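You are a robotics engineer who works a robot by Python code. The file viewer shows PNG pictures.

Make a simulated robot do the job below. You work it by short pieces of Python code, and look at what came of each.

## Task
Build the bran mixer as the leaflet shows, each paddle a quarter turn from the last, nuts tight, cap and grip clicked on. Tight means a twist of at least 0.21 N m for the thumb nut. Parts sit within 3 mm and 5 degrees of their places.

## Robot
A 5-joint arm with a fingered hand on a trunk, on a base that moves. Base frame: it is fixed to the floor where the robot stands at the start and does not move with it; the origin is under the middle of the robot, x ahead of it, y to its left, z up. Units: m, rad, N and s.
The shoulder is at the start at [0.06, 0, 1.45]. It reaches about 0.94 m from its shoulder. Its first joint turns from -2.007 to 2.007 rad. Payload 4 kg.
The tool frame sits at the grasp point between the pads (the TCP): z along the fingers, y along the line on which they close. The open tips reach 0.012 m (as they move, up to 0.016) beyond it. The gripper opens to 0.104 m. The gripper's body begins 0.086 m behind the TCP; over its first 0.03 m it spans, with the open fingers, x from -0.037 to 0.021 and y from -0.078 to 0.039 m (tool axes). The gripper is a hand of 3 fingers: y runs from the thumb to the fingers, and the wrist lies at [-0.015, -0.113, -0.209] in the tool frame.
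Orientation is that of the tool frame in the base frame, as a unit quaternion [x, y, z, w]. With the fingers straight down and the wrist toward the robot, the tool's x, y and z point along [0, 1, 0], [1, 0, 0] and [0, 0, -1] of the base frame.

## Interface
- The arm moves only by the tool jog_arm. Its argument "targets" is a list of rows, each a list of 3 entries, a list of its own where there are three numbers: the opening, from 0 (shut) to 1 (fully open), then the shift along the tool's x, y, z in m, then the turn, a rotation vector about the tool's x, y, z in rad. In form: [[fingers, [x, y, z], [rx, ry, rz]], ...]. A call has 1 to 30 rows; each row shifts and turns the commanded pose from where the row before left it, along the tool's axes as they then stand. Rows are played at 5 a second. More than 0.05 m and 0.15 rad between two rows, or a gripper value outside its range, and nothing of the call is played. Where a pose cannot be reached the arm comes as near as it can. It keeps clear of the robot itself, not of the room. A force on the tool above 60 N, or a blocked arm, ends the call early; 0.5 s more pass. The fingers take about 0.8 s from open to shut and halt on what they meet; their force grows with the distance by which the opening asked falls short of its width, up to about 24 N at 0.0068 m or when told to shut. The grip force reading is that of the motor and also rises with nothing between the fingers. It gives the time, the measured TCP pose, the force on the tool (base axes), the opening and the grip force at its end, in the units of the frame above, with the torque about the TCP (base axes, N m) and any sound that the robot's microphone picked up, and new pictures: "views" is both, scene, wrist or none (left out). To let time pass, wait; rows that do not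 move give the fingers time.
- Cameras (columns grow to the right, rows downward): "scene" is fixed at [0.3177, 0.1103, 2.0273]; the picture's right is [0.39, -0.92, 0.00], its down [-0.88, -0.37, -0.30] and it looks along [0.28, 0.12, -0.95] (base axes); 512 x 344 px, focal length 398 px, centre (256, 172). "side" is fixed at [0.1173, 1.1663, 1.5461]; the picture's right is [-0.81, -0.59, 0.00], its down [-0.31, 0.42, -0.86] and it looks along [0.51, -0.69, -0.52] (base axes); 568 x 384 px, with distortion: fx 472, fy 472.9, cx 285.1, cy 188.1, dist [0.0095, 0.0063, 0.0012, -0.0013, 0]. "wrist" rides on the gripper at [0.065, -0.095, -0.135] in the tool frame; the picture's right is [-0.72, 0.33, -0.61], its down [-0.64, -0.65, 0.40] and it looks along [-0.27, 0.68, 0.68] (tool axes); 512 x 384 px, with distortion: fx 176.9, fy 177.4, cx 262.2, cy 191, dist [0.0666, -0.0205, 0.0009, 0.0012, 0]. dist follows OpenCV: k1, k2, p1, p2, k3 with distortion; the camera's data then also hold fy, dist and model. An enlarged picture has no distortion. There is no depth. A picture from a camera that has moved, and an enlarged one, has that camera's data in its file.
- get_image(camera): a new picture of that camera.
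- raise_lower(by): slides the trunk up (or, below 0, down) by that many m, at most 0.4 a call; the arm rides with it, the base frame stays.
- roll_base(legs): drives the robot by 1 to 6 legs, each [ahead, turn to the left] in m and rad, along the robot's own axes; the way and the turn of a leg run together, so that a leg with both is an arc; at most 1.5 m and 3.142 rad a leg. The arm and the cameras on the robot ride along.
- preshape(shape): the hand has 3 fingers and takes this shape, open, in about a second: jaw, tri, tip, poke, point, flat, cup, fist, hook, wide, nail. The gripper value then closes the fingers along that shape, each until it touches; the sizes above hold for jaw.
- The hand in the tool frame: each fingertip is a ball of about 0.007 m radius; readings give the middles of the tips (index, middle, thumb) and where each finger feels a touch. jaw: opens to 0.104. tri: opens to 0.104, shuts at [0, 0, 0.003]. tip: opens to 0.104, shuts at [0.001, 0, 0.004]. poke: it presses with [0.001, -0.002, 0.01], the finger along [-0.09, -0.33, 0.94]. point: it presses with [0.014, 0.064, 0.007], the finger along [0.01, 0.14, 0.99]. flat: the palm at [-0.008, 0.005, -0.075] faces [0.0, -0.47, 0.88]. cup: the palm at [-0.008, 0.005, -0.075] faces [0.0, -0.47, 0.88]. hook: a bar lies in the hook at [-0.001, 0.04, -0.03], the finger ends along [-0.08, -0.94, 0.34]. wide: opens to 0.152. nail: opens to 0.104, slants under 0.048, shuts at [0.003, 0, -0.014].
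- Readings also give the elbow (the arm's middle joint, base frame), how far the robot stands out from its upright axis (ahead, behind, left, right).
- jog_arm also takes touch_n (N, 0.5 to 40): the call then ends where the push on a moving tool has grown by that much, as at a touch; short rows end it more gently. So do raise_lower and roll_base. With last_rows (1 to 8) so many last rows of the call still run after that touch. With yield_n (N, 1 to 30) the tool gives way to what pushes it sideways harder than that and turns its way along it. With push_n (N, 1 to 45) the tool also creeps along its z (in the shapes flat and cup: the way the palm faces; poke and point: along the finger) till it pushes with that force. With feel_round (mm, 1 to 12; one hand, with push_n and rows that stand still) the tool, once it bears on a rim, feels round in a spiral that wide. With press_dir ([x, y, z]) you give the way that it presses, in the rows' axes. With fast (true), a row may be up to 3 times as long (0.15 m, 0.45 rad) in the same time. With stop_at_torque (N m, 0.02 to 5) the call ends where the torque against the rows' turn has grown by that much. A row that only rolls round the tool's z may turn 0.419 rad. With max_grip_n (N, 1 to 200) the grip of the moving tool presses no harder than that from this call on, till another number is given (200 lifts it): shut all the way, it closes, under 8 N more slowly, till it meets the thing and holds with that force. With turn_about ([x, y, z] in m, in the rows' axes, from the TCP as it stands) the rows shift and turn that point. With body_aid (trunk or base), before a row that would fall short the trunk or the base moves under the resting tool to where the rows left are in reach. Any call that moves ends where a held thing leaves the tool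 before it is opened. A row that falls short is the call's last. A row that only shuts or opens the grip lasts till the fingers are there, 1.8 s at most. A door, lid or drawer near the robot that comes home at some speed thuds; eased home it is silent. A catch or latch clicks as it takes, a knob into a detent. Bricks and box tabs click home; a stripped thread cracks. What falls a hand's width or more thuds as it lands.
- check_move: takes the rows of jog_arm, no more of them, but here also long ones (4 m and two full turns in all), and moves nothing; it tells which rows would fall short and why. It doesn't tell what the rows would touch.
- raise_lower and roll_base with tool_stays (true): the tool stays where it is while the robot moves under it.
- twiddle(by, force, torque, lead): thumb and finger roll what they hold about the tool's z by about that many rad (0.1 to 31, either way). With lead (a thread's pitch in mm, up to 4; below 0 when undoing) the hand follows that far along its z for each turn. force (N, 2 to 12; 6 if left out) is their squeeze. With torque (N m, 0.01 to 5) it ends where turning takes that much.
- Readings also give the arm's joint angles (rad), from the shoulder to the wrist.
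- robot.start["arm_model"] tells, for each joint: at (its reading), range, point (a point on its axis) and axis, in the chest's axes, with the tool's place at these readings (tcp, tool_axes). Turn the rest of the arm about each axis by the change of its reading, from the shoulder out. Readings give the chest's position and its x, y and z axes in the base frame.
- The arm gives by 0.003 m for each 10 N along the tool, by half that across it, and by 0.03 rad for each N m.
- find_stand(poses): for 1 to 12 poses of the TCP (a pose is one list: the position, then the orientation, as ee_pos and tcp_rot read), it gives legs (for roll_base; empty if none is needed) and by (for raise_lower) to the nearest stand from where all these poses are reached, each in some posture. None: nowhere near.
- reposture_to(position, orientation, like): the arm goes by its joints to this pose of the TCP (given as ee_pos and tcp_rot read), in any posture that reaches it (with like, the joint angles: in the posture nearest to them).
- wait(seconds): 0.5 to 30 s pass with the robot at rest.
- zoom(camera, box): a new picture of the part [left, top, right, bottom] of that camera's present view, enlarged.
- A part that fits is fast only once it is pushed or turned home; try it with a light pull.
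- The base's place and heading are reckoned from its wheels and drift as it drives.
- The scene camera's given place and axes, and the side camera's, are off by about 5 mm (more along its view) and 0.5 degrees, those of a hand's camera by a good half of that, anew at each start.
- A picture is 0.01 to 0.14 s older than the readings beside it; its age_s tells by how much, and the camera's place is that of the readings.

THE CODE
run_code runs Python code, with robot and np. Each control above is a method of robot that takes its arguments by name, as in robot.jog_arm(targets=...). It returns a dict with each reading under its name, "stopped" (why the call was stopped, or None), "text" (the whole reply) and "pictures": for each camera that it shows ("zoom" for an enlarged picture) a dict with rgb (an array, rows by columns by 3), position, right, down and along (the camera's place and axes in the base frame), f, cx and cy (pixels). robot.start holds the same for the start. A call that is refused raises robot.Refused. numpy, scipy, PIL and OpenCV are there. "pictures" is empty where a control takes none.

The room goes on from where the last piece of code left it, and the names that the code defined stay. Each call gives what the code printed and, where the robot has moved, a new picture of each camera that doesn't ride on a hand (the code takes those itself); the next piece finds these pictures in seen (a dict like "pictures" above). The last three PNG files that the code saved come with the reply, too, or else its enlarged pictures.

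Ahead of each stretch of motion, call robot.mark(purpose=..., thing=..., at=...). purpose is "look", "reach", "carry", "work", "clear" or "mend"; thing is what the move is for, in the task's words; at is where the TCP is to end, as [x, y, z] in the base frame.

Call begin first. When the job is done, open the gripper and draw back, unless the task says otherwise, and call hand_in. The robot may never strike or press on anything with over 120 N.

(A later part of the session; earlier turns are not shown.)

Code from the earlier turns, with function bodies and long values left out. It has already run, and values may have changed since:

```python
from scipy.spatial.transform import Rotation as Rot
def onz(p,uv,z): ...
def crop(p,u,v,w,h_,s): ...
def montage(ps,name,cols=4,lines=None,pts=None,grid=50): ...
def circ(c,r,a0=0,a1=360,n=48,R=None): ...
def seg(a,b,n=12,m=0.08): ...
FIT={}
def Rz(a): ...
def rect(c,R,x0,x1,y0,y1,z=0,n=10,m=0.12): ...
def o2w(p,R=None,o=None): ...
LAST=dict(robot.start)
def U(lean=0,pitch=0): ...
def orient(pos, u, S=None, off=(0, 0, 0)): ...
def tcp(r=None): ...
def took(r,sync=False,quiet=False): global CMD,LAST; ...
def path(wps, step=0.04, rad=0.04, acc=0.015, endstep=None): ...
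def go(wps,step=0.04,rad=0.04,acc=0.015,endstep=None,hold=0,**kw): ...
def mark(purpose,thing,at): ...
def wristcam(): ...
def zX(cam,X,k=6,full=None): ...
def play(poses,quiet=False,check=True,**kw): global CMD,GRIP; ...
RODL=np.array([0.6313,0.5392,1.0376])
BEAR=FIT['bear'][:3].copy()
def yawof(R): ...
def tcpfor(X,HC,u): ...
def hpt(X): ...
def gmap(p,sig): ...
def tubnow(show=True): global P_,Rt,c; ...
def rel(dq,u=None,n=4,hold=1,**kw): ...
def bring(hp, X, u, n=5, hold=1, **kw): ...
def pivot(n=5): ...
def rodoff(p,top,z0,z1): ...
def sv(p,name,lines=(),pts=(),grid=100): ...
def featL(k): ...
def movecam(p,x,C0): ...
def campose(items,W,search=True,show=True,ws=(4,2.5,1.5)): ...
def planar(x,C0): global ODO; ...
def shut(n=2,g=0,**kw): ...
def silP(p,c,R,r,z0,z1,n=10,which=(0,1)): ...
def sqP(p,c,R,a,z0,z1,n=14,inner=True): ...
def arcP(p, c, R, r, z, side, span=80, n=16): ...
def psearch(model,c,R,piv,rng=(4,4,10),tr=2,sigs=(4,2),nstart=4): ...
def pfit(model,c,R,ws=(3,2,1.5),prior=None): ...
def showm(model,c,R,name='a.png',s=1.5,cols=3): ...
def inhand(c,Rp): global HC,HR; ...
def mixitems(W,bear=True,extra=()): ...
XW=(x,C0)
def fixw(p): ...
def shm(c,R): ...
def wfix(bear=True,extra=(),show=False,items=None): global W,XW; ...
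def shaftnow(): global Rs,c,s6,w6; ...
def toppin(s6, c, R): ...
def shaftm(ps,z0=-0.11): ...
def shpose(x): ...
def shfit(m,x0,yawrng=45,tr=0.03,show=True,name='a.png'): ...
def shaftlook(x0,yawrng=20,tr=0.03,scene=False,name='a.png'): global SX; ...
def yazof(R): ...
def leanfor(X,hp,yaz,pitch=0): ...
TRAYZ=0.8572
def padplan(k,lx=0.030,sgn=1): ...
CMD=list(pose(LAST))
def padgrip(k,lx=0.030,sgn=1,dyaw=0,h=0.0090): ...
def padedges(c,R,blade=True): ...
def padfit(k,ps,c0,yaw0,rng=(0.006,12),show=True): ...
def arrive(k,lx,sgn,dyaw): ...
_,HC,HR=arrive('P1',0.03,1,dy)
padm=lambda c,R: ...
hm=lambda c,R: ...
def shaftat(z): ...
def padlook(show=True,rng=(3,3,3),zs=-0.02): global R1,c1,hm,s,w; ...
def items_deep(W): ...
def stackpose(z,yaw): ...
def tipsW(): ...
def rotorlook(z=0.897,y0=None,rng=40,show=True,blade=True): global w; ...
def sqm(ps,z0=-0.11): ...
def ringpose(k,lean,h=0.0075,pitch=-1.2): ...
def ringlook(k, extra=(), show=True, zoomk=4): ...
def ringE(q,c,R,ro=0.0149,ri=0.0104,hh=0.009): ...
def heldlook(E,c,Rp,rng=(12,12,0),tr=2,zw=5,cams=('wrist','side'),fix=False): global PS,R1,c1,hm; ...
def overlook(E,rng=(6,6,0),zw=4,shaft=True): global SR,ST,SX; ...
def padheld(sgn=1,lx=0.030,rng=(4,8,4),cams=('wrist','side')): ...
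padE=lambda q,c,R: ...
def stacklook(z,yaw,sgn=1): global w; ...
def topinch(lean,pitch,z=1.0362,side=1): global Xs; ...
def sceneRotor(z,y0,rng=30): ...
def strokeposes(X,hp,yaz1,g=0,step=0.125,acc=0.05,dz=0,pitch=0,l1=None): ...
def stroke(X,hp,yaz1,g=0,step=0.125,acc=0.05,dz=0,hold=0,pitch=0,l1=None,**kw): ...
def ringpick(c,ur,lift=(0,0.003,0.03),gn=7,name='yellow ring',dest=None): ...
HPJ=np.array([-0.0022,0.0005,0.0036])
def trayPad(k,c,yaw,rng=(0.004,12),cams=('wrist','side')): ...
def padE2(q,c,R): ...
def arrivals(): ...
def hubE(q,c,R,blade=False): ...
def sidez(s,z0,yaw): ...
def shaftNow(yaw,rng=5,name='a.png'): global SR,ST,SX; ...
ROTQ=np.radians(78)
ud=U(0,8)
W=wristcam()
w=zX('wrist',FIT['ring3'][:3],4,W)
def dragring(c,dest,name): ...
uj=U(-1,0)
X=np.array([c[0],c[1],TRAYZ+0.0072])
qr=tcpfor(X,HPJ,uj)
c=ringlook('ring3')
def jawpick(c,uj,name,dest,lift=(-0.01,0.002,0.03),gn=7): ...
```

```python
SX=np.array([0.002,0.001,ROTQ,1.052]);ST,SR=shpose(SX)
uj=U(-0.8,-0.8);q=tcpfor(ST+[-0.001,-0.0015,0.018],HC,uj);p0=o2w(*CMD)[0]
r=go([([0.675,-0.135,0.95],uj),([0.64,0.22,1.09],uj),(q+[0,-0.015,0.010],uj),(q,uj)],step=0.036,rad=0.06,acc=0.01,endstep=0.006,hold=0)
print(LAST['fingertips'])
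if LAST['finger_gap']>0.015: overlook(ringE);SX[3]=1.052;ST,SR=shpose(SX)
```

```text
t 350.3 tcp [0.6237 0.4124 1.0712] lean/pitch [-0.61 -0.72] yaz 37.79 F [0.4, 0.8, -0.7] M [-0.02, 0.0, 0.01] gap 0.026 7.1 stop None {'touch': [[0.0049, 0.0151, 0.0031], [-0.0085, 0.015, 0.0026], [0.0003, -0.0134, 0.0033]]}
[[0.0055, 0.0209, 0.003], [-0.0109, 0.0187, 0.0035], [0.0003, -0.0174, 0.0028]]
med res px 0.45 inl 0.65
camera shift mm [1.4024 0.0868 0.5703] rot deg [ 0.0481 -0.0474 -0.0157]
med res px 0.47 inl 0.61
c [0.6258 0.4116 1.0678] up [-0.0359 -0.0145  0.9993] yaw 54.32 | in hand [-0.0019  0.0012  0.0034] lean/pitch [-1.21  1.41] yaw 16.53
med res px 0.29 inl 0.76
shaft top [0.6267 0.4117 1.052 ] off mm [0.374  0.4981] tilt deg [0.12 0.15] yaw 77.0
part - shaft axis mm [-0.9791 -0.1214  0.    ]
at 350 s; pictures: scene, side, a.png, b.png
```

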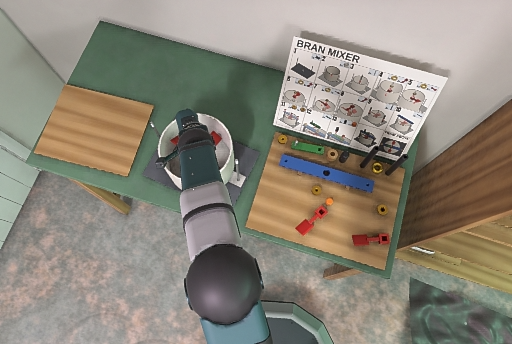

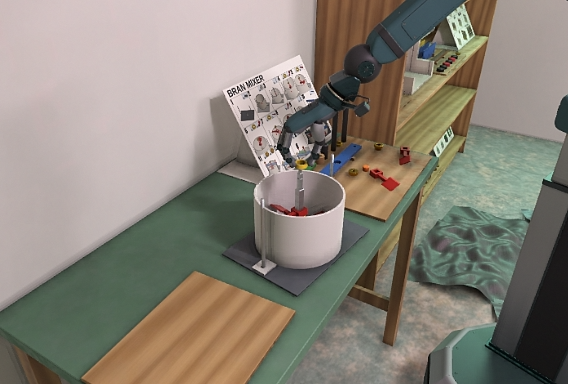

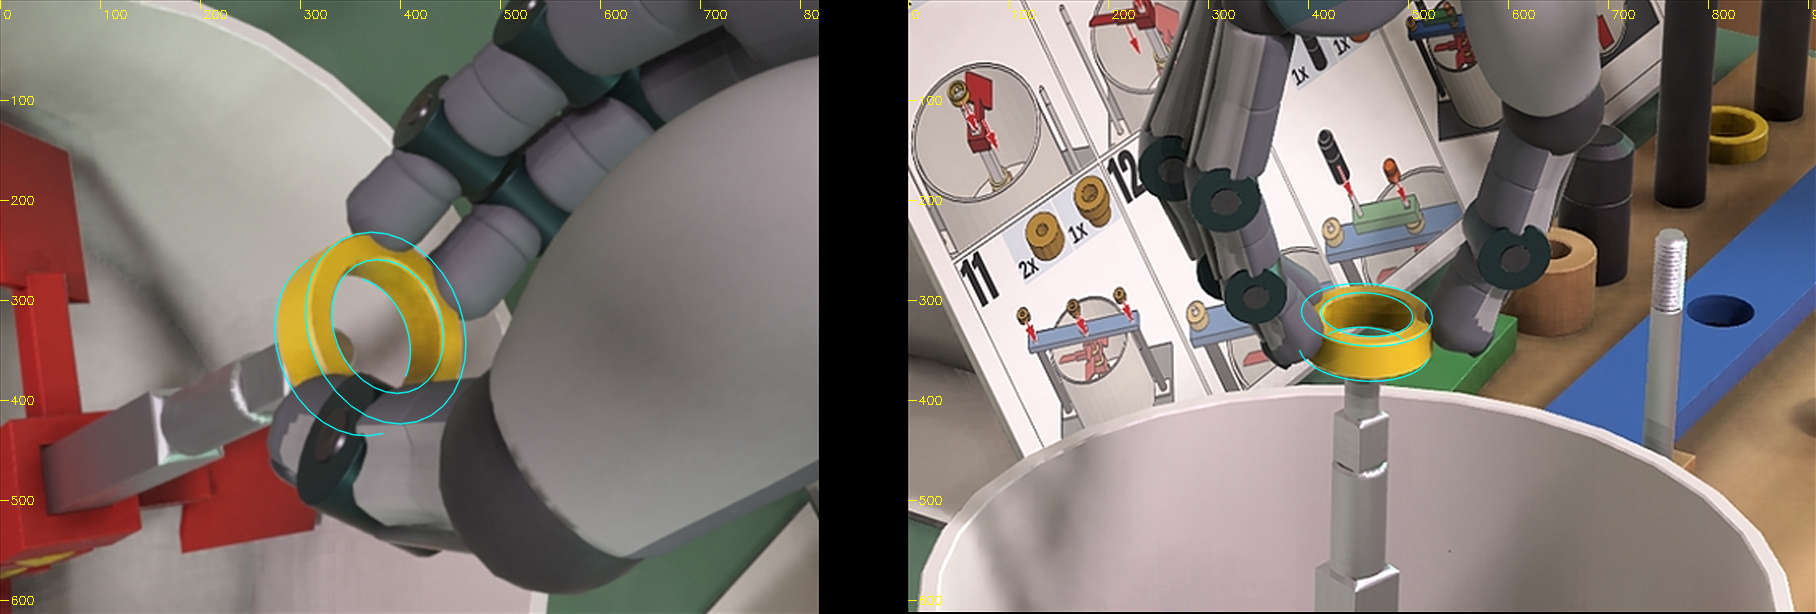

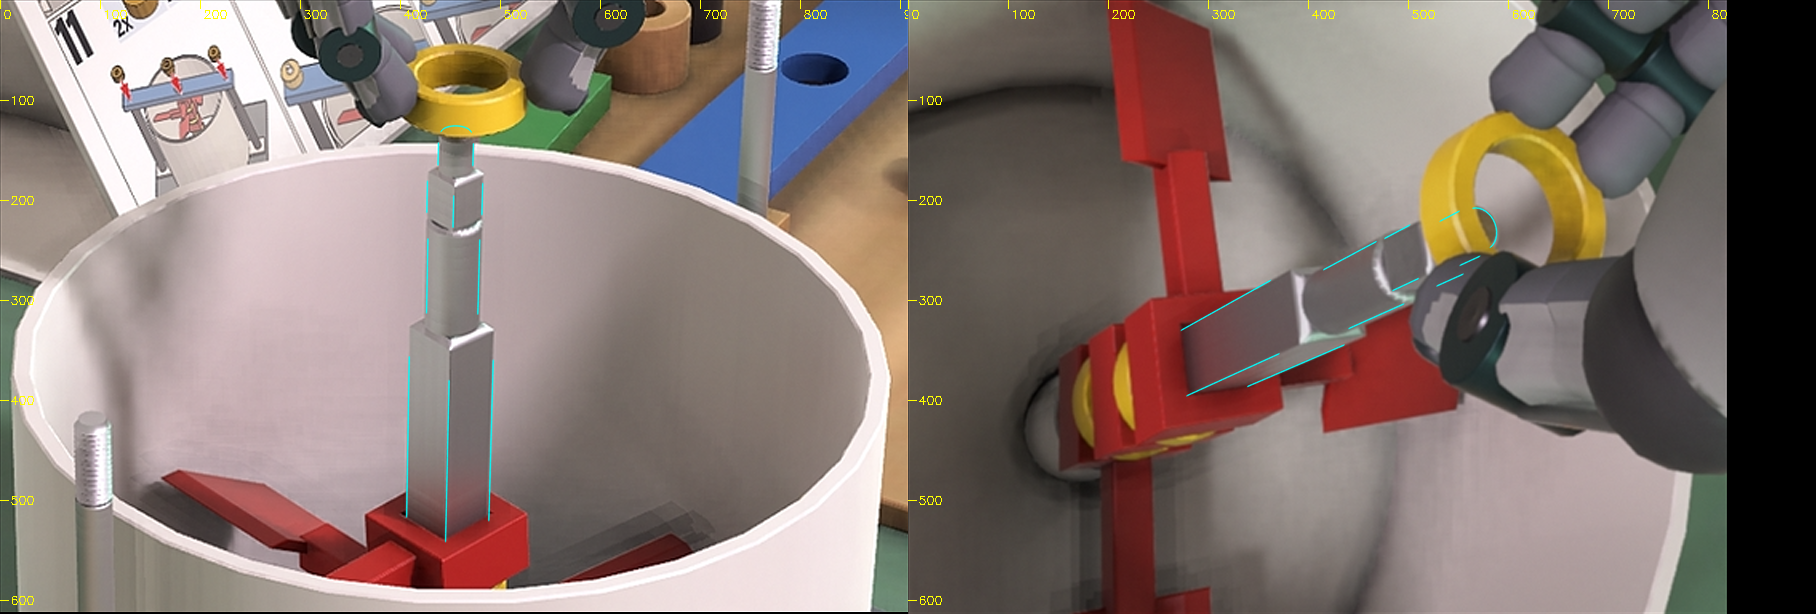

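```python
r=rel([0.001,0.0002,-0.054],n=5,hold=0)
r=rel([0,0,-0.034],n=4,hold=0,touch_n=3)
p,R=tcp();c=p+R@HC;b0=zX('side',np.array([BEAR[0],BEAR[1],0.985]),6)
if not r.get('stopped'):
    mark('clear','yellow ring 3',[0.62,0.39,1.09])
    r=shut(1,g=0.38)
c=np.array([BEAR[0],BEAR[1],0.956]);b=zX('side',np.array([BEAR[0],BEAR[1],0.985]),6)
montage([crop(b0,284,230,300,240,3),crop(b,284,230,300,240,3)],'a.png',cols=2,grid=0,lines=[circ(c,0.0149)])
```

```text
t 351.6 tcp [0.6217 0.4116 1.0173] lean/pitch [-0.71 -0.67] yaz 37.63 F [-0.1, 0.1, 0.6] M [-0.04, 0.02, 0.02] gap 0.026 6.9 stop None {'touch': [[0.0053, 0.0144, 0.0034], [-0.007, 0.0148, 0.0038], [0.0015, -0.0132, 0.0036]]}
t 353.6 tcp [0.6244 0.4103 0.9836] lean/pitch [-0.56 -0.88] yaz 37.63 F [-0.5, -0.2, 0.1] M [0.01, -0.01, 0.03] gap 0.026 7.1 stop None {'touch': [[0.005, 0.0152, 0.0023], [-0.0084, 0.0154, 0.0032], [0.0015, -0.0137, 0.0025]]}
t 354.6 tcp [0.6244 0.4103 0.9836] lean/pitch [-0.56 -0.88] yaz 37.63 F [0.1, 0.9, 0.1] M [-0.01, -0.01, -0.01] gap 0.0388 0.0 stop None {}
at 355 s; pictures: scene, side, a.png
```

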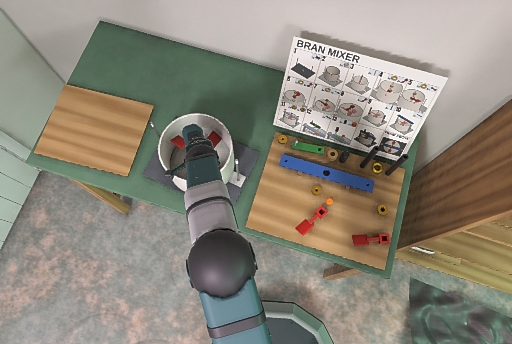

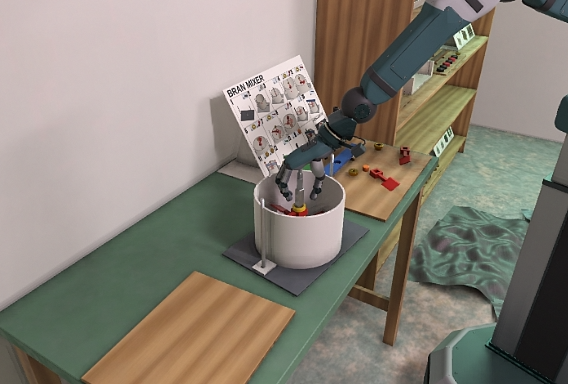

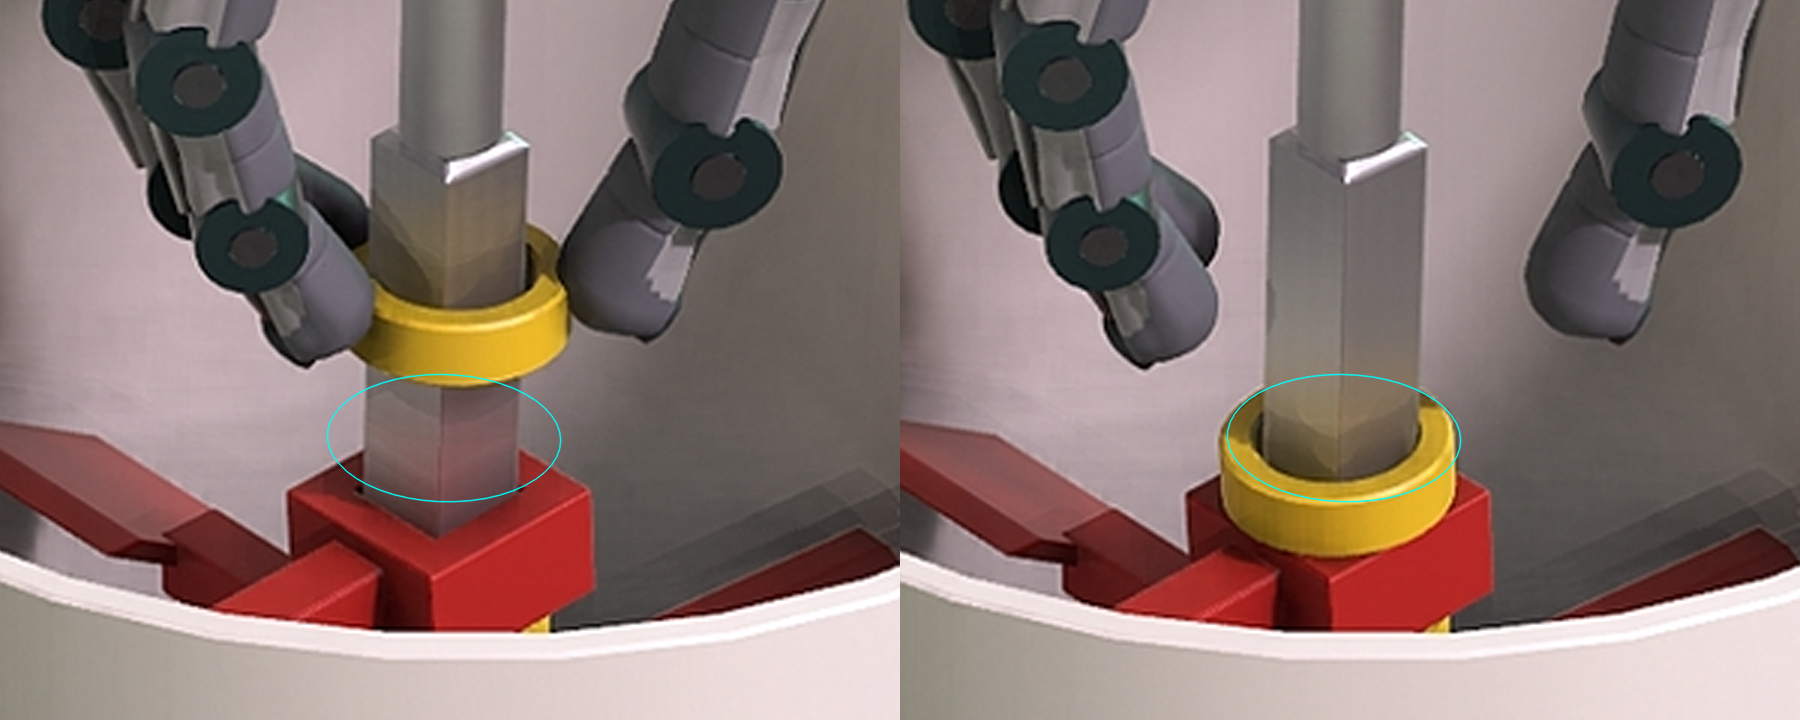

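```python
g,ug=padgrip('P5',0.029,-1,-4,h=0.009);print(g,np.degrees(np.arctan2(ug[0],ug[2])),np.degrees(arrive('P5',0.029,-1,-4)[0]))
p0=o2w(*CMD)[0]
ps=path([([p0[0],p0[1],1.088],uj,0.38),([0.615,0.24,1.088],U(8,0),0.5),(g+[0,0.04,0.12],ug,0.6),(g+[0,0,0.045],ug,0.6)],step=0.045,rad=0.03,acc=0.015,endstep=0.008)
mark('reach','paddle 4',g)
r=play(ps)
W=wristcam();w=zX('wrist',FIT['P5'][:3]+[-0.015,0.035,0],2.5,W)
r=took(robot.preshape(shape='tip'));GRIP=1.0
r=rel([0,0,-0.012],n=3,hold=0,g=0.2)
keep=FIT['P5'].copy();padfit('P5',[w],keep[:2],keep[3],rng=(0.003,3));print((FIT['P5']-keep)[:2]*1000)
```

```text
[ 0.6048 -0.1522  0.8697] 30.144144488928372 166.6224047943288
t 359.0 tcp [ 0.602  -0.1505  0.9151] lean/pitch [30.19 -0.  ] yaz 21.27 F [0.9, -0.1, -0.5] M [-0.03, -0.01, 0.04] gap 0.0606 0.0 stop None {}
t 359.9 tcp [ 0.602  -0.1503  0.9152] lean/pitch [30.19 -0.  ] yaz 21.27 F [0.5, -0.2, 0.9] M [0.02, 0.03, -0.02] gap 0.0985 0.1 stop None {}
t 361.0 tcp [ 0.6059 -0.1521  0.9043] lean/pitch [30.19 -0.  ] yaz 21.27 F [-0.2, 0.5, -0.6] M [-0.02, 0.02, -0.01] gap 0.0351 3.1 stop None {}
med res px 0.26 inl 0.67
P5 [ 0.6182 -0.1784] 115.4
[0.7487 0.7969]
at 362 s; pictures: scene, side, a.png
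```

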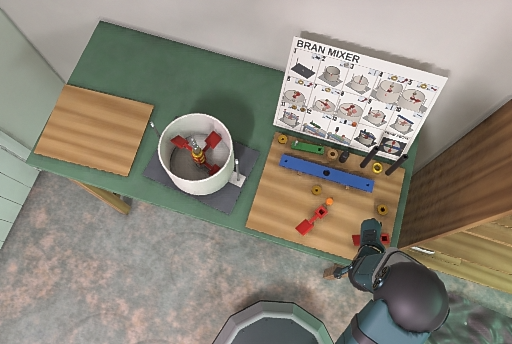

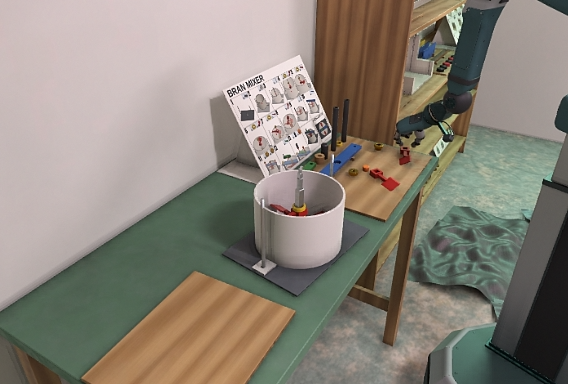

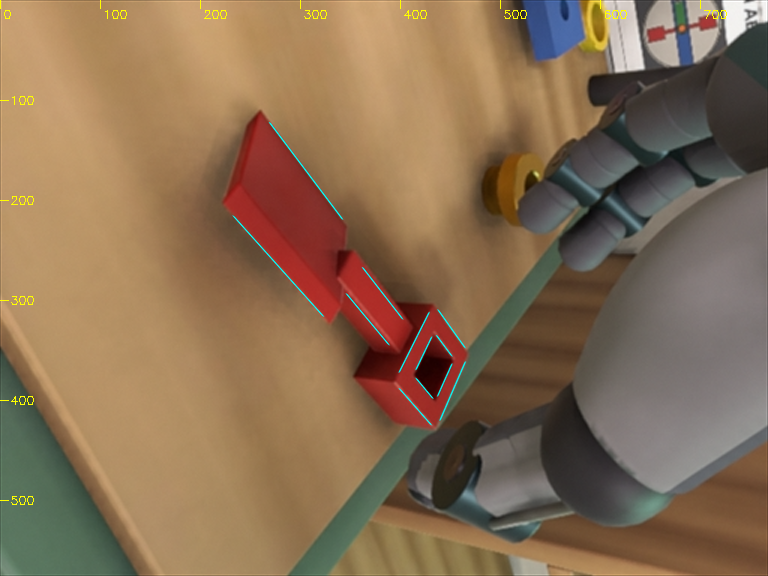

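```python
print(LAST['fingertips'])
g,ug=padgrip('P5',0.029,-1,-4,h=0.009)
r=bring(np.zeros(3),g+[0,0,0.012],ug,n=3,hold=0);print(LAST['fingertips'])
r=bring(np.zeros(3),g,ug,n=3,hold=0,touch_n=2.5)
T_=tipsW();print(T_[0],T_[2])
r=shut(2,g=0,max_grip_n=10)
if LAST['finger_force']<7:r=shut(2,g=0)
T_=tipsW();print(T_[0],T_[2],LAST['fingertips'])
mark('carry','paddle 4',[0.598,0.417,0.968])
r=rel([0,0.003,0.04],n=4,hold=0)
def padE3(q,c,R):
    if q['cam']=='wrist':
        return [seg(c+R@[0.047,-0.0168,-0.0152],c+R@[0.0896,-0.0168,-0.0152],10),seg(c+R@[0.047,0.0165,0],c+R@[0.0896,0.0165,0],10),seg(c+R@[0.0898,-0.015,-0.0132],c+R@[0.0898,0.012,-0.001],8)]
    return hubE(q,c,R,False)
p,R=tcp();T_=tipsW();m=(T_[0]+T_[2])/2;Rp=Rz(FIT['P5'][3]-np.radians(2));c=m-Rp@[0.029,0,0]+[0,0,0.0065]
W=wristcam();w=zX('wrist',m+Rp@[0.015,0,0],2.5,W);s=zX('side',m,6);sc=zX('scene',m,6)
showm(lambda c,R:[(q,Q) for q in(w,s,sc) for Q in padedges(c,R)],c,Rp,s=1.2)
```

```text
[[-0.0001, 0.0229, 0.0045], [-0.0087, -0.0042, -0.0471], [-0.0001, -0.0242, 0.0033]]
t 362.5 tcp [ 0.6036 -0.1497  0.8807] lean/pitch [30.09  0.1 ] yaz 21.41 F [0.0, 0.8, 0.3] M [-0.03, -0.03, 0.01] gap 0.02 0.1 stop None {}
[[0.0004, 0.0172, 0.0047], [-0.0087, -0.0042, -0.0471], [0.0004, -0.0178, 0.0028]]
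t 364.0 tcp [ 0.6057 -0.1529  0.87  ] lean/pitch [30.18  0.04] yaz 21.42 F [1.0, -1.3, 0.7] M [0.03, 0.03, -0.01] gap 0.0203 0.0 stop stopped in row 3: the force on the tool changed by as much as was asked; the commanded pose now lies on the row's line, as far along as the tool got {'touch': [None, None, [0.0033, -0.0202, 0.0114]]}
[ 0.6219 -0.1492  0.8666] [ 0.5895 -0.1604  0.8674]
t 365.7 tcp [ 0.6055 -0.1505  0.869 ] lean/pitch [30.18  0.04] yaz 21.42 F [-0.2, 0.6, 3.3] M [0.04, -0.02, 0.01] gap 0.0054 5.1 stop None {'touch': [[0.002, 0.0076, 0.0075], None, [-0.0002, -0.0056, 0.0027]]}
t 366.4 tcp [ 0.6055 -0.1505  0.869 ] lean/pitch [30.18  0.04] yaz 21.42 F [0.5, -0.2, 1.5] M [0.03, -0.01, 0.02] gap 0.0065 4.1 stop None {'touch': [[0.0012, 0.0069, 0.0057], None, [-0.0004, -0.0046, 0.0028]]}
[ 0.6153 -0.1486  0.8645] [ 0.5956 -0.1558  0.8671] [[0.0007, 0.0099, 0.0048], [-0.0081, -0.0022, -0.0569], [-0.0002, -0.0111, 0.0023]]
t 367.7 tcp [ 0.6049 -0.15    0.9078] lean/pitch [30.12 -0.05] yaz 21.45 F [0.4, 0.5, -0.3] M [-0.03, -0.03, 0.01] gap 0.0065 4.2 stop None {'touch': [[0.0015, 0.005, 0.0042], None, [-0.0004, -0.0044, 0.0039]]}
at 368 s; pictures: scene, side
```

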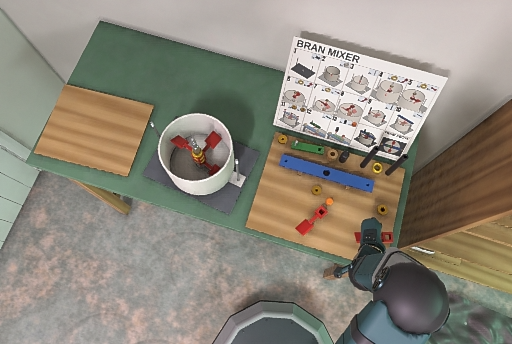

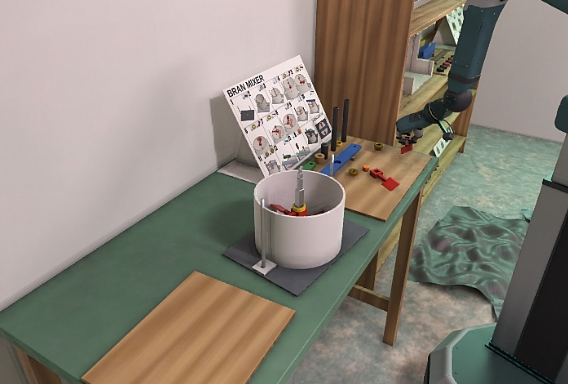

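```python
print(LAST['text'][-400:])
r=shut(2,g=0,max_grip_n=11);print(LAST['fingertips'],r['text'][-300:])
p,R=tcp();T_=tipsW();m=(T_[0]+T_[2])/2;Rp=Rz(FIT['P5'][3]-np.radians(2));c=m-Rp@[0.029,0,0]+[0,0,0.0065]
W=wristcam();w=zX('wrist',m+Rp@[0.015,0,0],2.5,W);s=zX('side',m,6);sc=zX('scene',m,6)
montage([crop(w,256,192,512,384,1.5),crop(s,284,192,284,192,3),crop(sc,256,172,340,230,2.3)],'d.png',cols=2,lines=padedges(c,Rp),grid=0)
```

```text
gles: [1.593, 1.026, 0.0, 2.035, 0.0, -0.728, -0.766]
elbow: [0.4006, -0.0896, 1.4484]
joints allow a turn about the tool's z of: [0.0, 0.0]
trunk travel left (down, up): [-0.819, 0.171]
robot x, y, heading: [0.0825, -0.0829, 1.381]
stands out: [0.286, 0.286, 0.326, 0.553]
chest position: [0.0856, -0.0856, 1.3067]
chest axes: [[0.1891, 0.982, 0.0], [-0.982, 0.1891, 0.0001], [0.0001, -0.0001, 1.0]]
t 368.2 tcp [ 0.605  -0.1498  0.908 ] lean/pitch [30.12 -0.05] yaz 21.45 F [-0.6, -0.8, -0.1] M [0.01, -0.02, -0.02] gap 0.0065 4.8 stop None {'touch': [[0.0011, 0.0048, 0.0044], None, [-0.0005, -0.005, 0.0027]]}
[[0.0007, 0.0099, 0.0048], [-0.0082, -0.0029, -0.0555], [-0.0002, -0.0111, 0.0023]] low a turn about the tool's z of: [0.0, 0.0]
trunk travel left (down, up): [-0.819, 0.171]
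robot x, y, heading: [0.0825, -0.0829, 1.381]
stands out: [0.286, 0.286, 0.326, 0.553]
chest position: [0.0856, -0.0856, 1.3067]
chest axes: [[0.1891, 0.982, 0.0], [-0.982, 0.1891, 0.0001], [0.0001, 0.0, 1.0]]
at 368 s; pictures: scene, side, d.png
```

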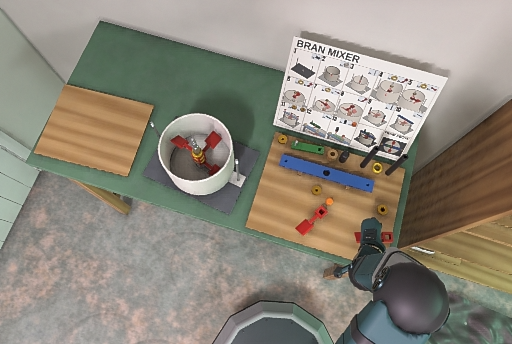

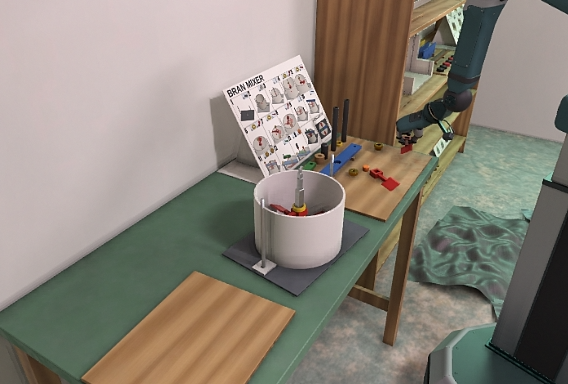

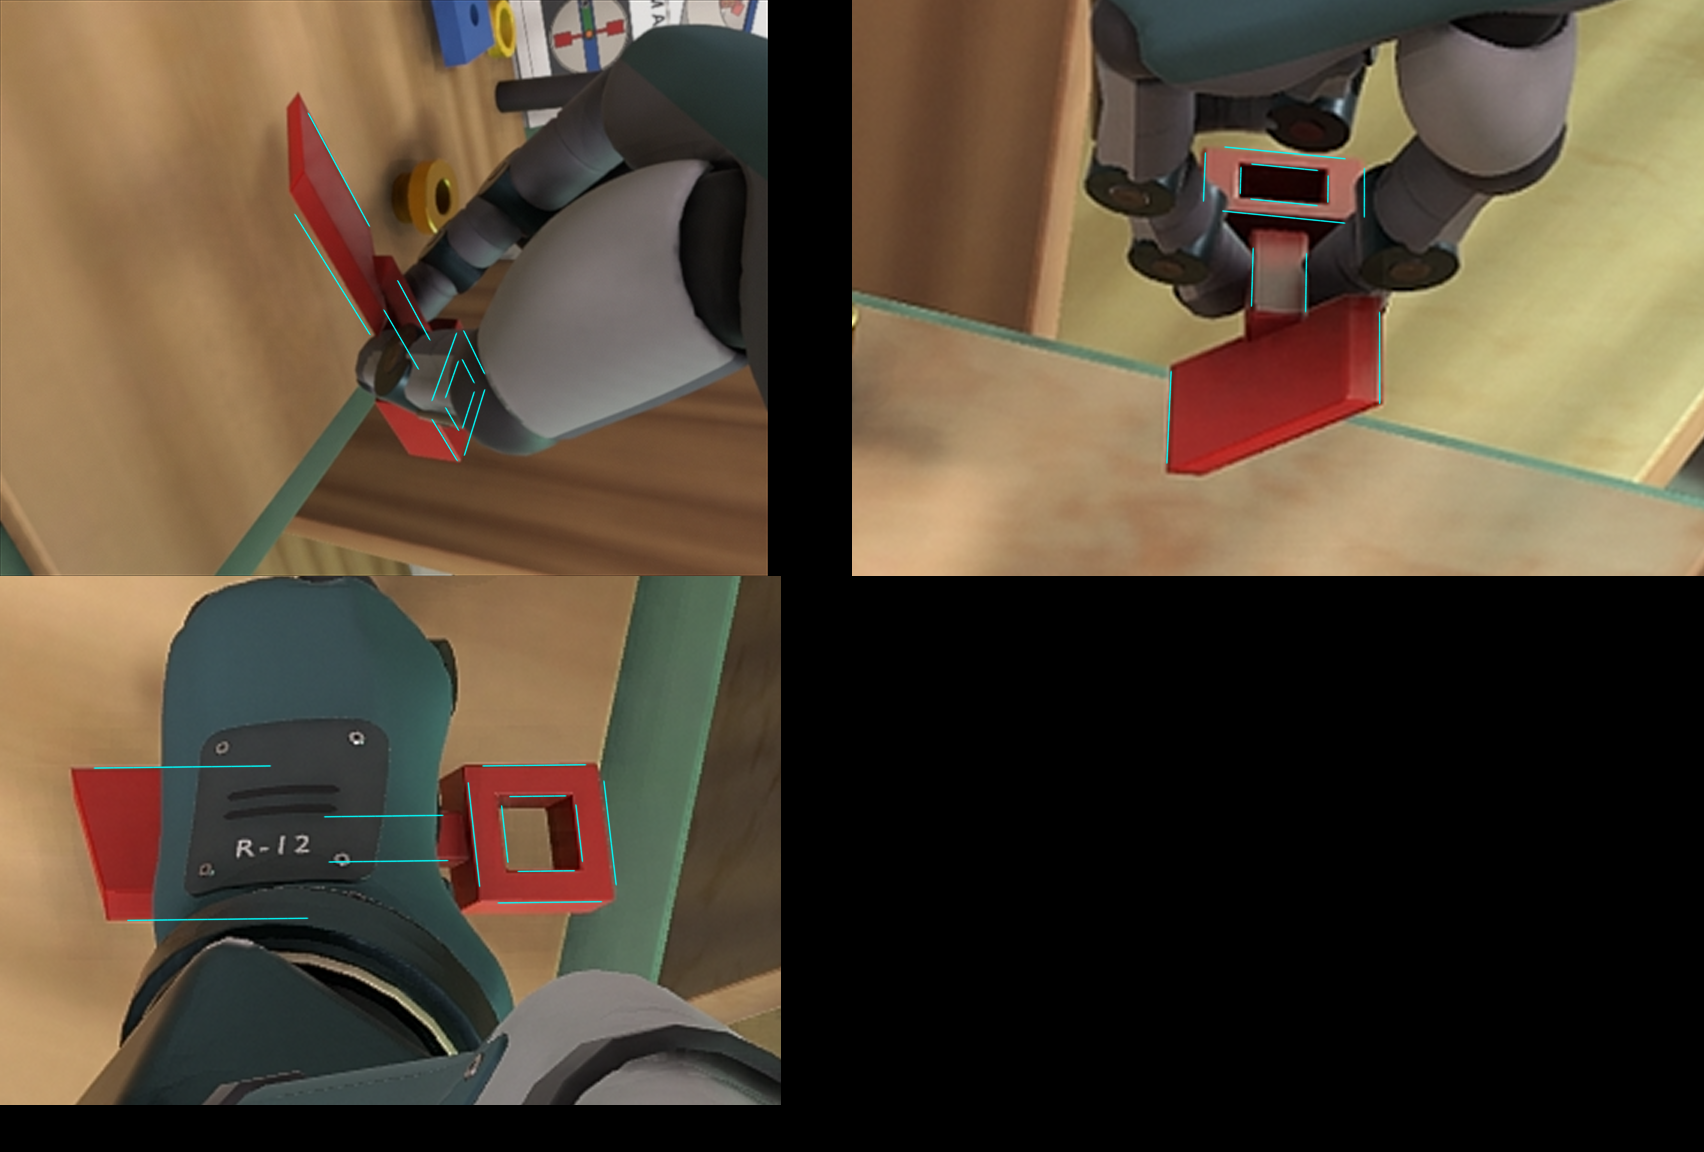

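```python
def padE4(q,c,R):
    if q['cam']=='wrist':return [seg(c+R@[0.047,-0.0168,-0.0152],c+R@[0.0896,-0.0168,-0.0152],10),seg(c+R@[0.05,0.0165,0],c+R@[0.0896,0.0165,0],10)]
    return [Q for b in(0.0139,0.0076) for Q in rect(c,R,-b,b,-b,b,n=6)]+[seg(c+R@[0.078,-0.0168,-0.0152],c+R@[0.0896,-0.0168,-0.0152],5),seg(c+R@[0.078,0.0165,0],c+R@[0.0896,0.0165,0],5)]
hm=lambda c,R:[(q,Q) for q in(s,sc) for Q in padE4(q,c,R)]
c1,R1=pfit(hm,c,Rp,ws=(4,2.5,1.5),prior=lambda x:np.r_[(x[:3]-c)/0.004,x[3:]/0.2]);inhand(c1,R1);arrivals()
u4=-HR[:,2];q=tcpfor(ST+[0,0,0.008],hpt([0,0,-0.016]),u4);print(q)
R=orient(q,u4);q2=q-[0,0,0.104]
for nm,v in dict(cam=[0.065,-0.095,-0.135],wrist=[-0.015,-0.113,-0.209],knuckle=[0.024,0.045,-0.08],collar=[0.025,-0.08,-0.125],thumb=[0.016,-0.05,-0.05]).items():
    X=q2+R@v;print(nm,X,np.hypot(*(X-BEAR)[:2]).round(3),np.hypot(*(X-RODL)[:2]).round(3))
```

```text
med res px 0.2 inl 0.87
c [ 0.6164 -0.1773  0.9118] up [0.0322 0.0107 0.9994] yaw 113.19 | in hand [-0.0277  0.0006  0.0116] lean/pitch [30.23 -2.  ] yaw 91.74
27.2 164.9
28.2 165.7
29.2 166.5
30.2 167.4
31.2 168.1
32.2 168.9
[0.5978 0.4187 1.0721]
cam [0.4532 0.3547 1.0486] 0.182 0.256
wrist [0.4787 0.3259 1.1522] 0.171 0.262
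knuckle [0.5494 0.4755 1.0267] 0.1 0.104
collar [0.4952 0.359  1.0607] 0.141 0.226
thumb [0.5473 0.3788 1.0015] 0.085 0.181
at 368 s; pictures: none, as the robot has not moved
```

```python
u4=U(30,-1.3);q=tcpfor(ST+[0,0,0.008],hpt([0,0,-0.016]),u4)
r=go([([0.603,-0.03,0.955],u4),([0.597,0.17,1.088],u4),(q+[0,-0.02,0.012],u4),(q+[0,-0.0018,0],u4)],step=0.032,rad=0.06,acc=0.008,endstep=0.005,hold=0)
print(LAST['fingertips'])
def look3(show='d.png',fit=True):
    global w,s,sc,c1,R1,hm
    wfix(bear=False,extra=['nut1']);p,R=tcp();x,C0=XW;Q=Rot.from_rotvec(x[3:]).as_matrix();c=Q@(p+R@HC-C0)+C0+x[:3];Rp=Q@R@HR
    w=fixw(zX('wrist',c+Rp@[0.03,0,-0.02],2.5,W));s=zX('side',c+[0,0,-0.01],6);sc=zX('scene',c,6)
    montage([crop(w,256,192,512,384,1.5),crop(s,284,192,284,192,3),crop(sc,256,172,340,230,2.3)],show,cols=2,lines=padedges(c,Rp)+[circ(ST,0.004)],grid=0)
    print(c,np.degrees(yawof(Rp)));return c,Rp
if LAST['finger_force']>2:c,Rp=look3()
```

```text
t 373.5 tcp [0.5983 0.4187 1.0703] lean/pitch [30.08 -1.45] yaz 75.76 F [-0.2, -0.8, 0.6] M [-0.01, 0.02, 0.01] gap 0.0065 5.2 stop None {'touch': [[0.0013, 0.0056, 0.0048], None, [-0.0002, -0.0051, 0.0027]]}
[[0.0007, 0.0099, 0.0048], [-0.0071, -0.003, -0.0568], [-0.0002, -0.0111, 0.0023]]
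med res px 0.19 inl 0.79
camera shift mm [-0.6182 -0.2589  0.6575] rot deg [ 0.006  -0.0997  0.0938]
[0.6267 0.4119 1.0751] 167.59628939820442
at 373 s; pictures: scene, side, d.png
```

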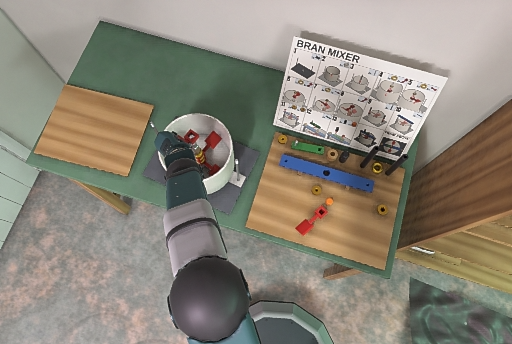

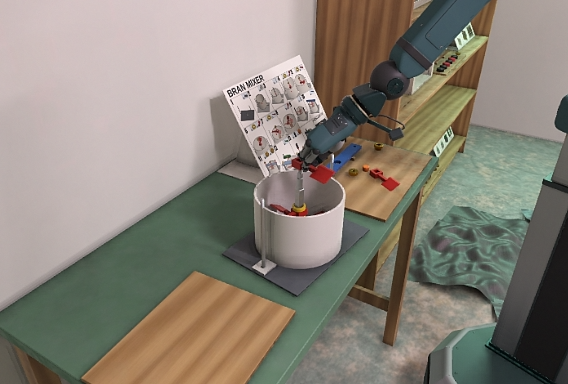

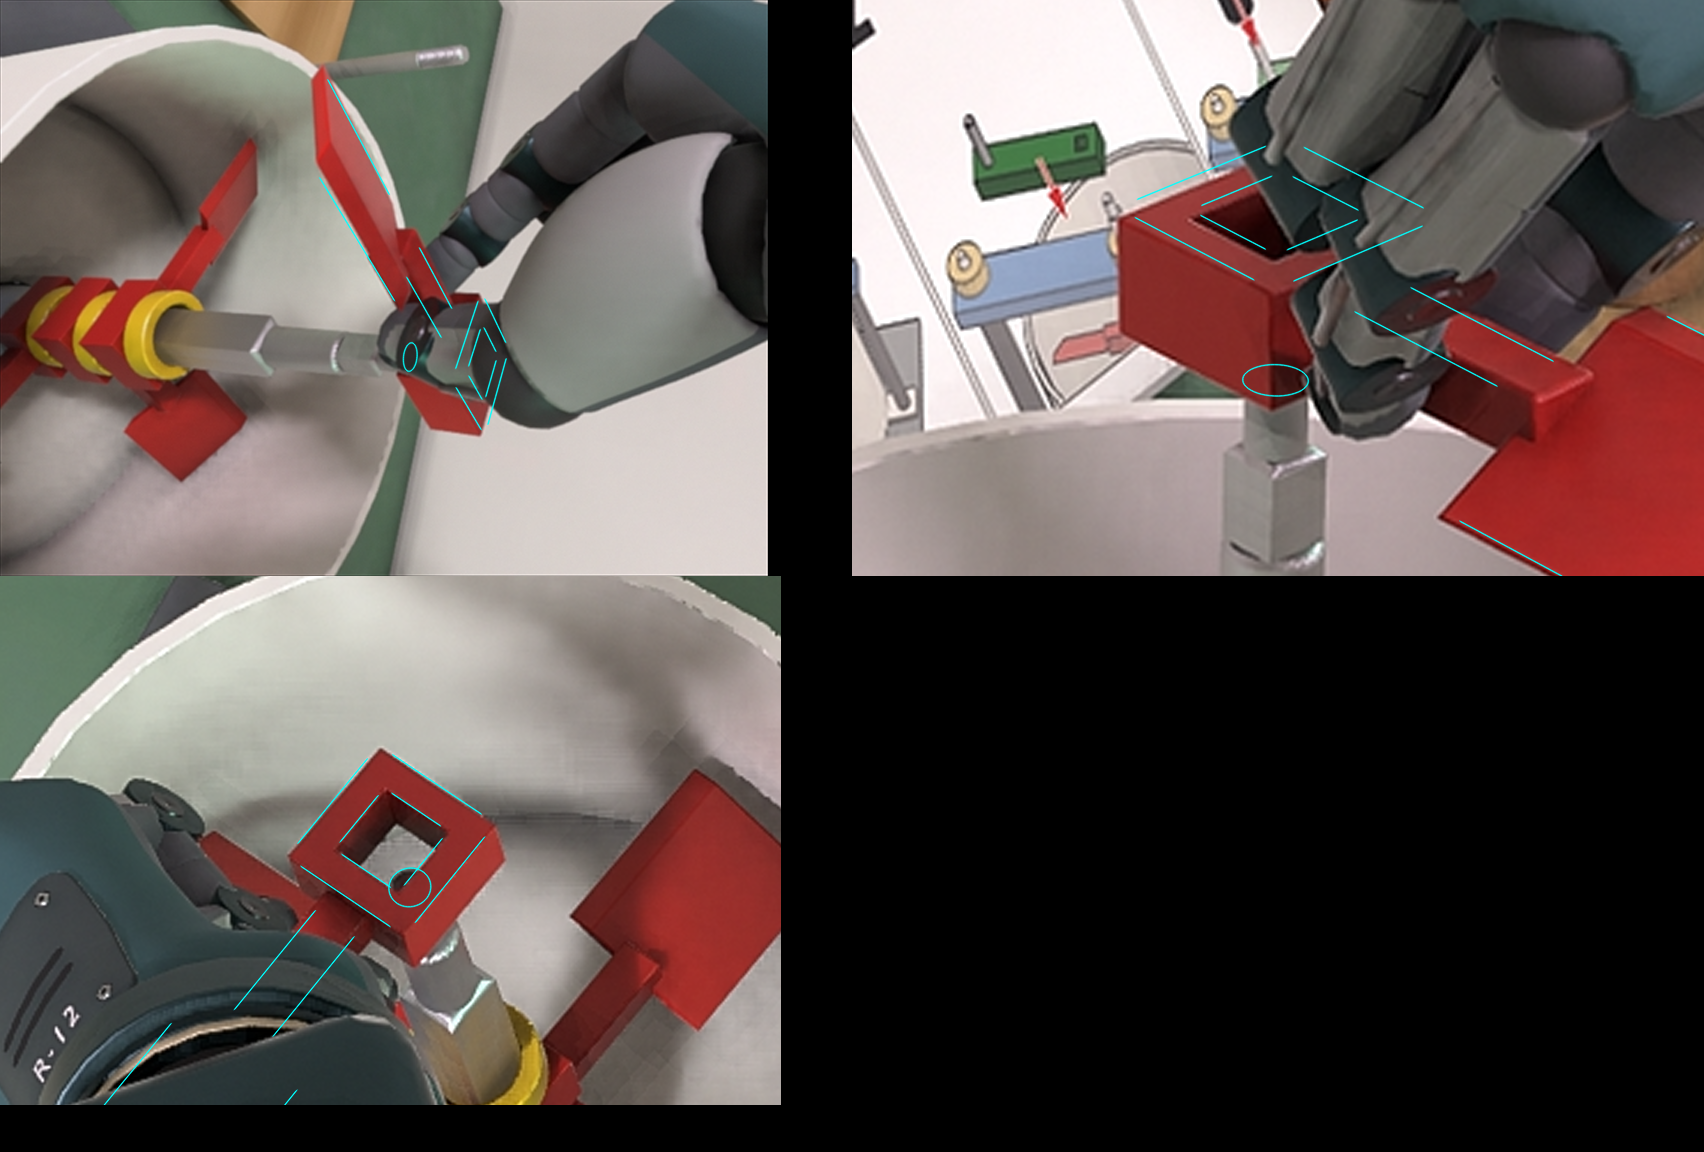

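```python
def padE5(q,c,R):
    a=0.0139;P=lambda *v:c+R@np.array(v)
    if q['cam']=='wrist':return [seg(P(0.047,-0.0168,-0.0152),P(0.0896,-0.0168,-0.0152),10),seg(P(0.05,0.0165,0),P(0.0896,0.0165,0),10)]
    if q['cam']=='scene':return [Q for b in(a,0.0076) for Q in rect(c,R,-b,b,-b,b,n=6)]+[seg(P(-a,a,-0.016),P(a,a,-0.016),6)]
    return [seg(P(-a,-a,0),P(a,-a,0),8),seg(P(-a,-a,-0.016),P(a,-a,-0.016),8),seg(P(-a,-a,0),P(-a,-a,-0.016),6),seg(P(a,-a,0),P(a,-a,-0.016),6),seg(P(-a,-a,0),P(-a,0.004,0),6),seg(P(0.047,-0.0168,-0.0152),P(0.0896,-0.0168,-0.0152),10),seg(P(0.055,0.0165,0),P(0.0896,0.0165,0),8)]
def fit3(c,Rp,E=padE5):
    global c1,R1,hm
    hm=lambda c,R:[(q,Q) for q in(w,s,sc) for Q in E(q,c,R)]
    c1,R1=psearch(hm,c,Rp,c,rng=(3,3,3),tr=2,nstart=2)
    c1,R1=pfit(hm,c1,R1,ws=(3,2,1.5),prior=lambda x:np.r_[(x[:3]-c)/0.004,x[3:]/0.2]);inhand(c1,R1)
    showm(hm,c1,R1,name='e.png',s=1.2);print('bottom',(c1-0.016*R1[:,2]-shaftat(c1[2]-0.016))*1000)
fit3(c,Rp)
```

```text
med res px 0.27 inl 0.76
c [0.6267 0.4118 1.0744] up [0.0197 0.0165 0.9997] yaw 167.28 | in hand [-0.0274  0.0004  0.0111] lean/pitch [30.94 -2.65] yaw 91.52
bottom [-0.3325 -0.1706  0.0053]
at 373 s; pictures: none, as the robot has not moved
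```

```python
r=rel([0.0002,0,-0.054],U(30.2,-2.0),n=9,hold=0)
c,Rp=look3();fit3(c,Rp)
```

```text
t 375.5 tcp [0.598  0.4177 1.0181] lean/pitch [30.27 -1.9 ] yaz 75.51 F [-0.2, 0.4, -0.8] M [0.02, 0.0, 0.0] gap 0.0065 4.8 stop None {'touch': [[0.0006, 0.0056, 0.004], None, [0.0013, -0.005, 0.0032]]}
med res px 0.18 inl 0.8
camera shift mm [ 1.5829 -0.735  -0.1514] rot deg [ 0.2128 -0.0869  0.1614]
[0.6279 0.4107 1.0226] 167.19763178317365
med res px 0.39 inl 0.77
c [0.6261 0.4097 1.0216] up [-0.0067 -0.0129  0.9999] yaw 165.21 | in hand [-0.027  -0.0006  0.0117] lean/pitch [30.08 -1.09] yaw 89.7
bottom [-0.4311 -1.7064  0.0017]
at 376 s; pictures: scene, side, d.png
```

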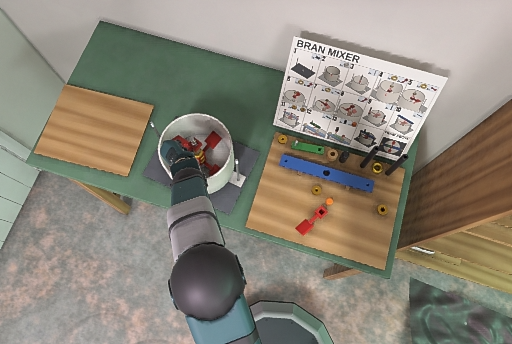

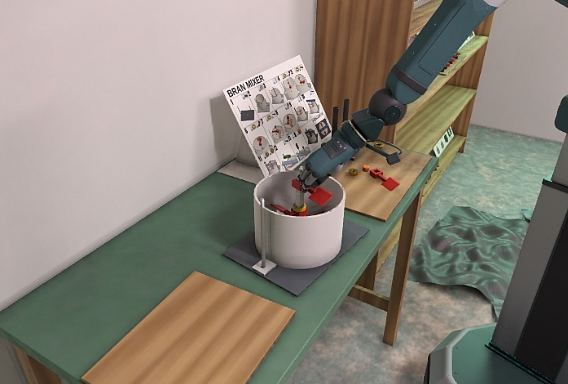

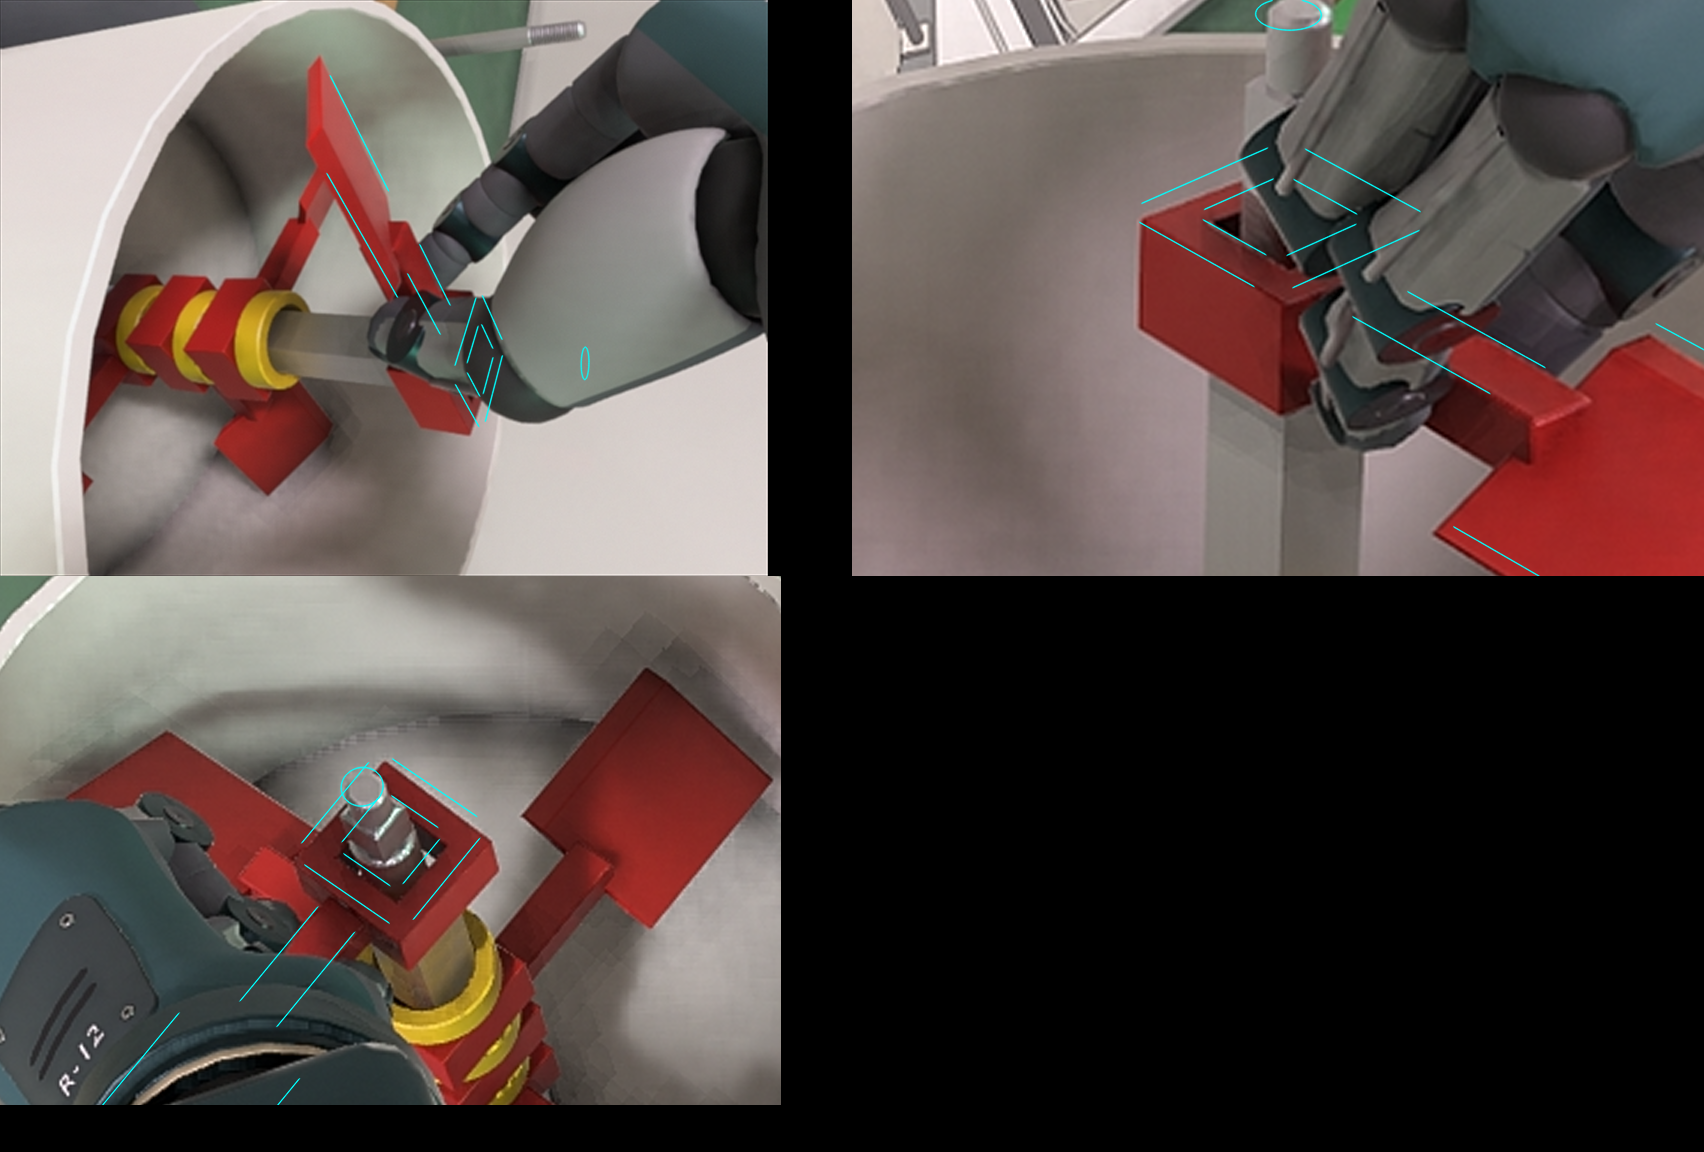

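```python
r=rel([0.0003,0.0008,-0.003],U(30.6,-1.7),n=1,hold=0)
r=rel([0,0,-0.014],n=4,hold=0)
c,Rp=look3();fit3(c,Rp);print('tilt',np.degrees(np.arccos(R1[2,2])))
```

```text
t 376.0 tcp [0.598  0.4192 1.0144] lean/pitch [30.54 -1.56] yaz 76.01 F [0.3, -0.4, -0.6] M [-0.01, 0.01, -0.02] gap 0.0065 5.4 stop None {'touch': [[0.0012, 0.0048, 0.0042], None, [0.0002, -0.0047, 0.0024]]}
t 377.4 tcp [0.598  0.4195 1.0013] lean/pitch [30.54 -1.56] yaz 76.01 F [-0.8, -0.2, -0.2] M [-0.02, 0.01, -0.01] gap 0.0061 5.1 stop None {'touch': [[0.0011, 0.005, 0.0039], None, [0.0015, -0.004, 0.0031]]}
med res px 0.2 inl 0.82
camera shift mm [-0.2604 -1.1692 -0.566 ] rot deg [ 0.2207 -0.1722  0.2299]
[0.6259 0.4115 1.0051] 165.93380874446868
med res px 0.39 inl 0.73
c [0.6263 0.4112 1.0044] up [ 0.0025 -0.0005  1.    ] yaw 166.17 | in hand [-0.0271 -0.0011  0.0123] lean/pitch [30.69 -1.57] yaw 90.16
bottom [-0.302  -0.3155  0.0001]
tilt 0.14617700291872093
at 377 s; pictures: scene, side, d.png
```

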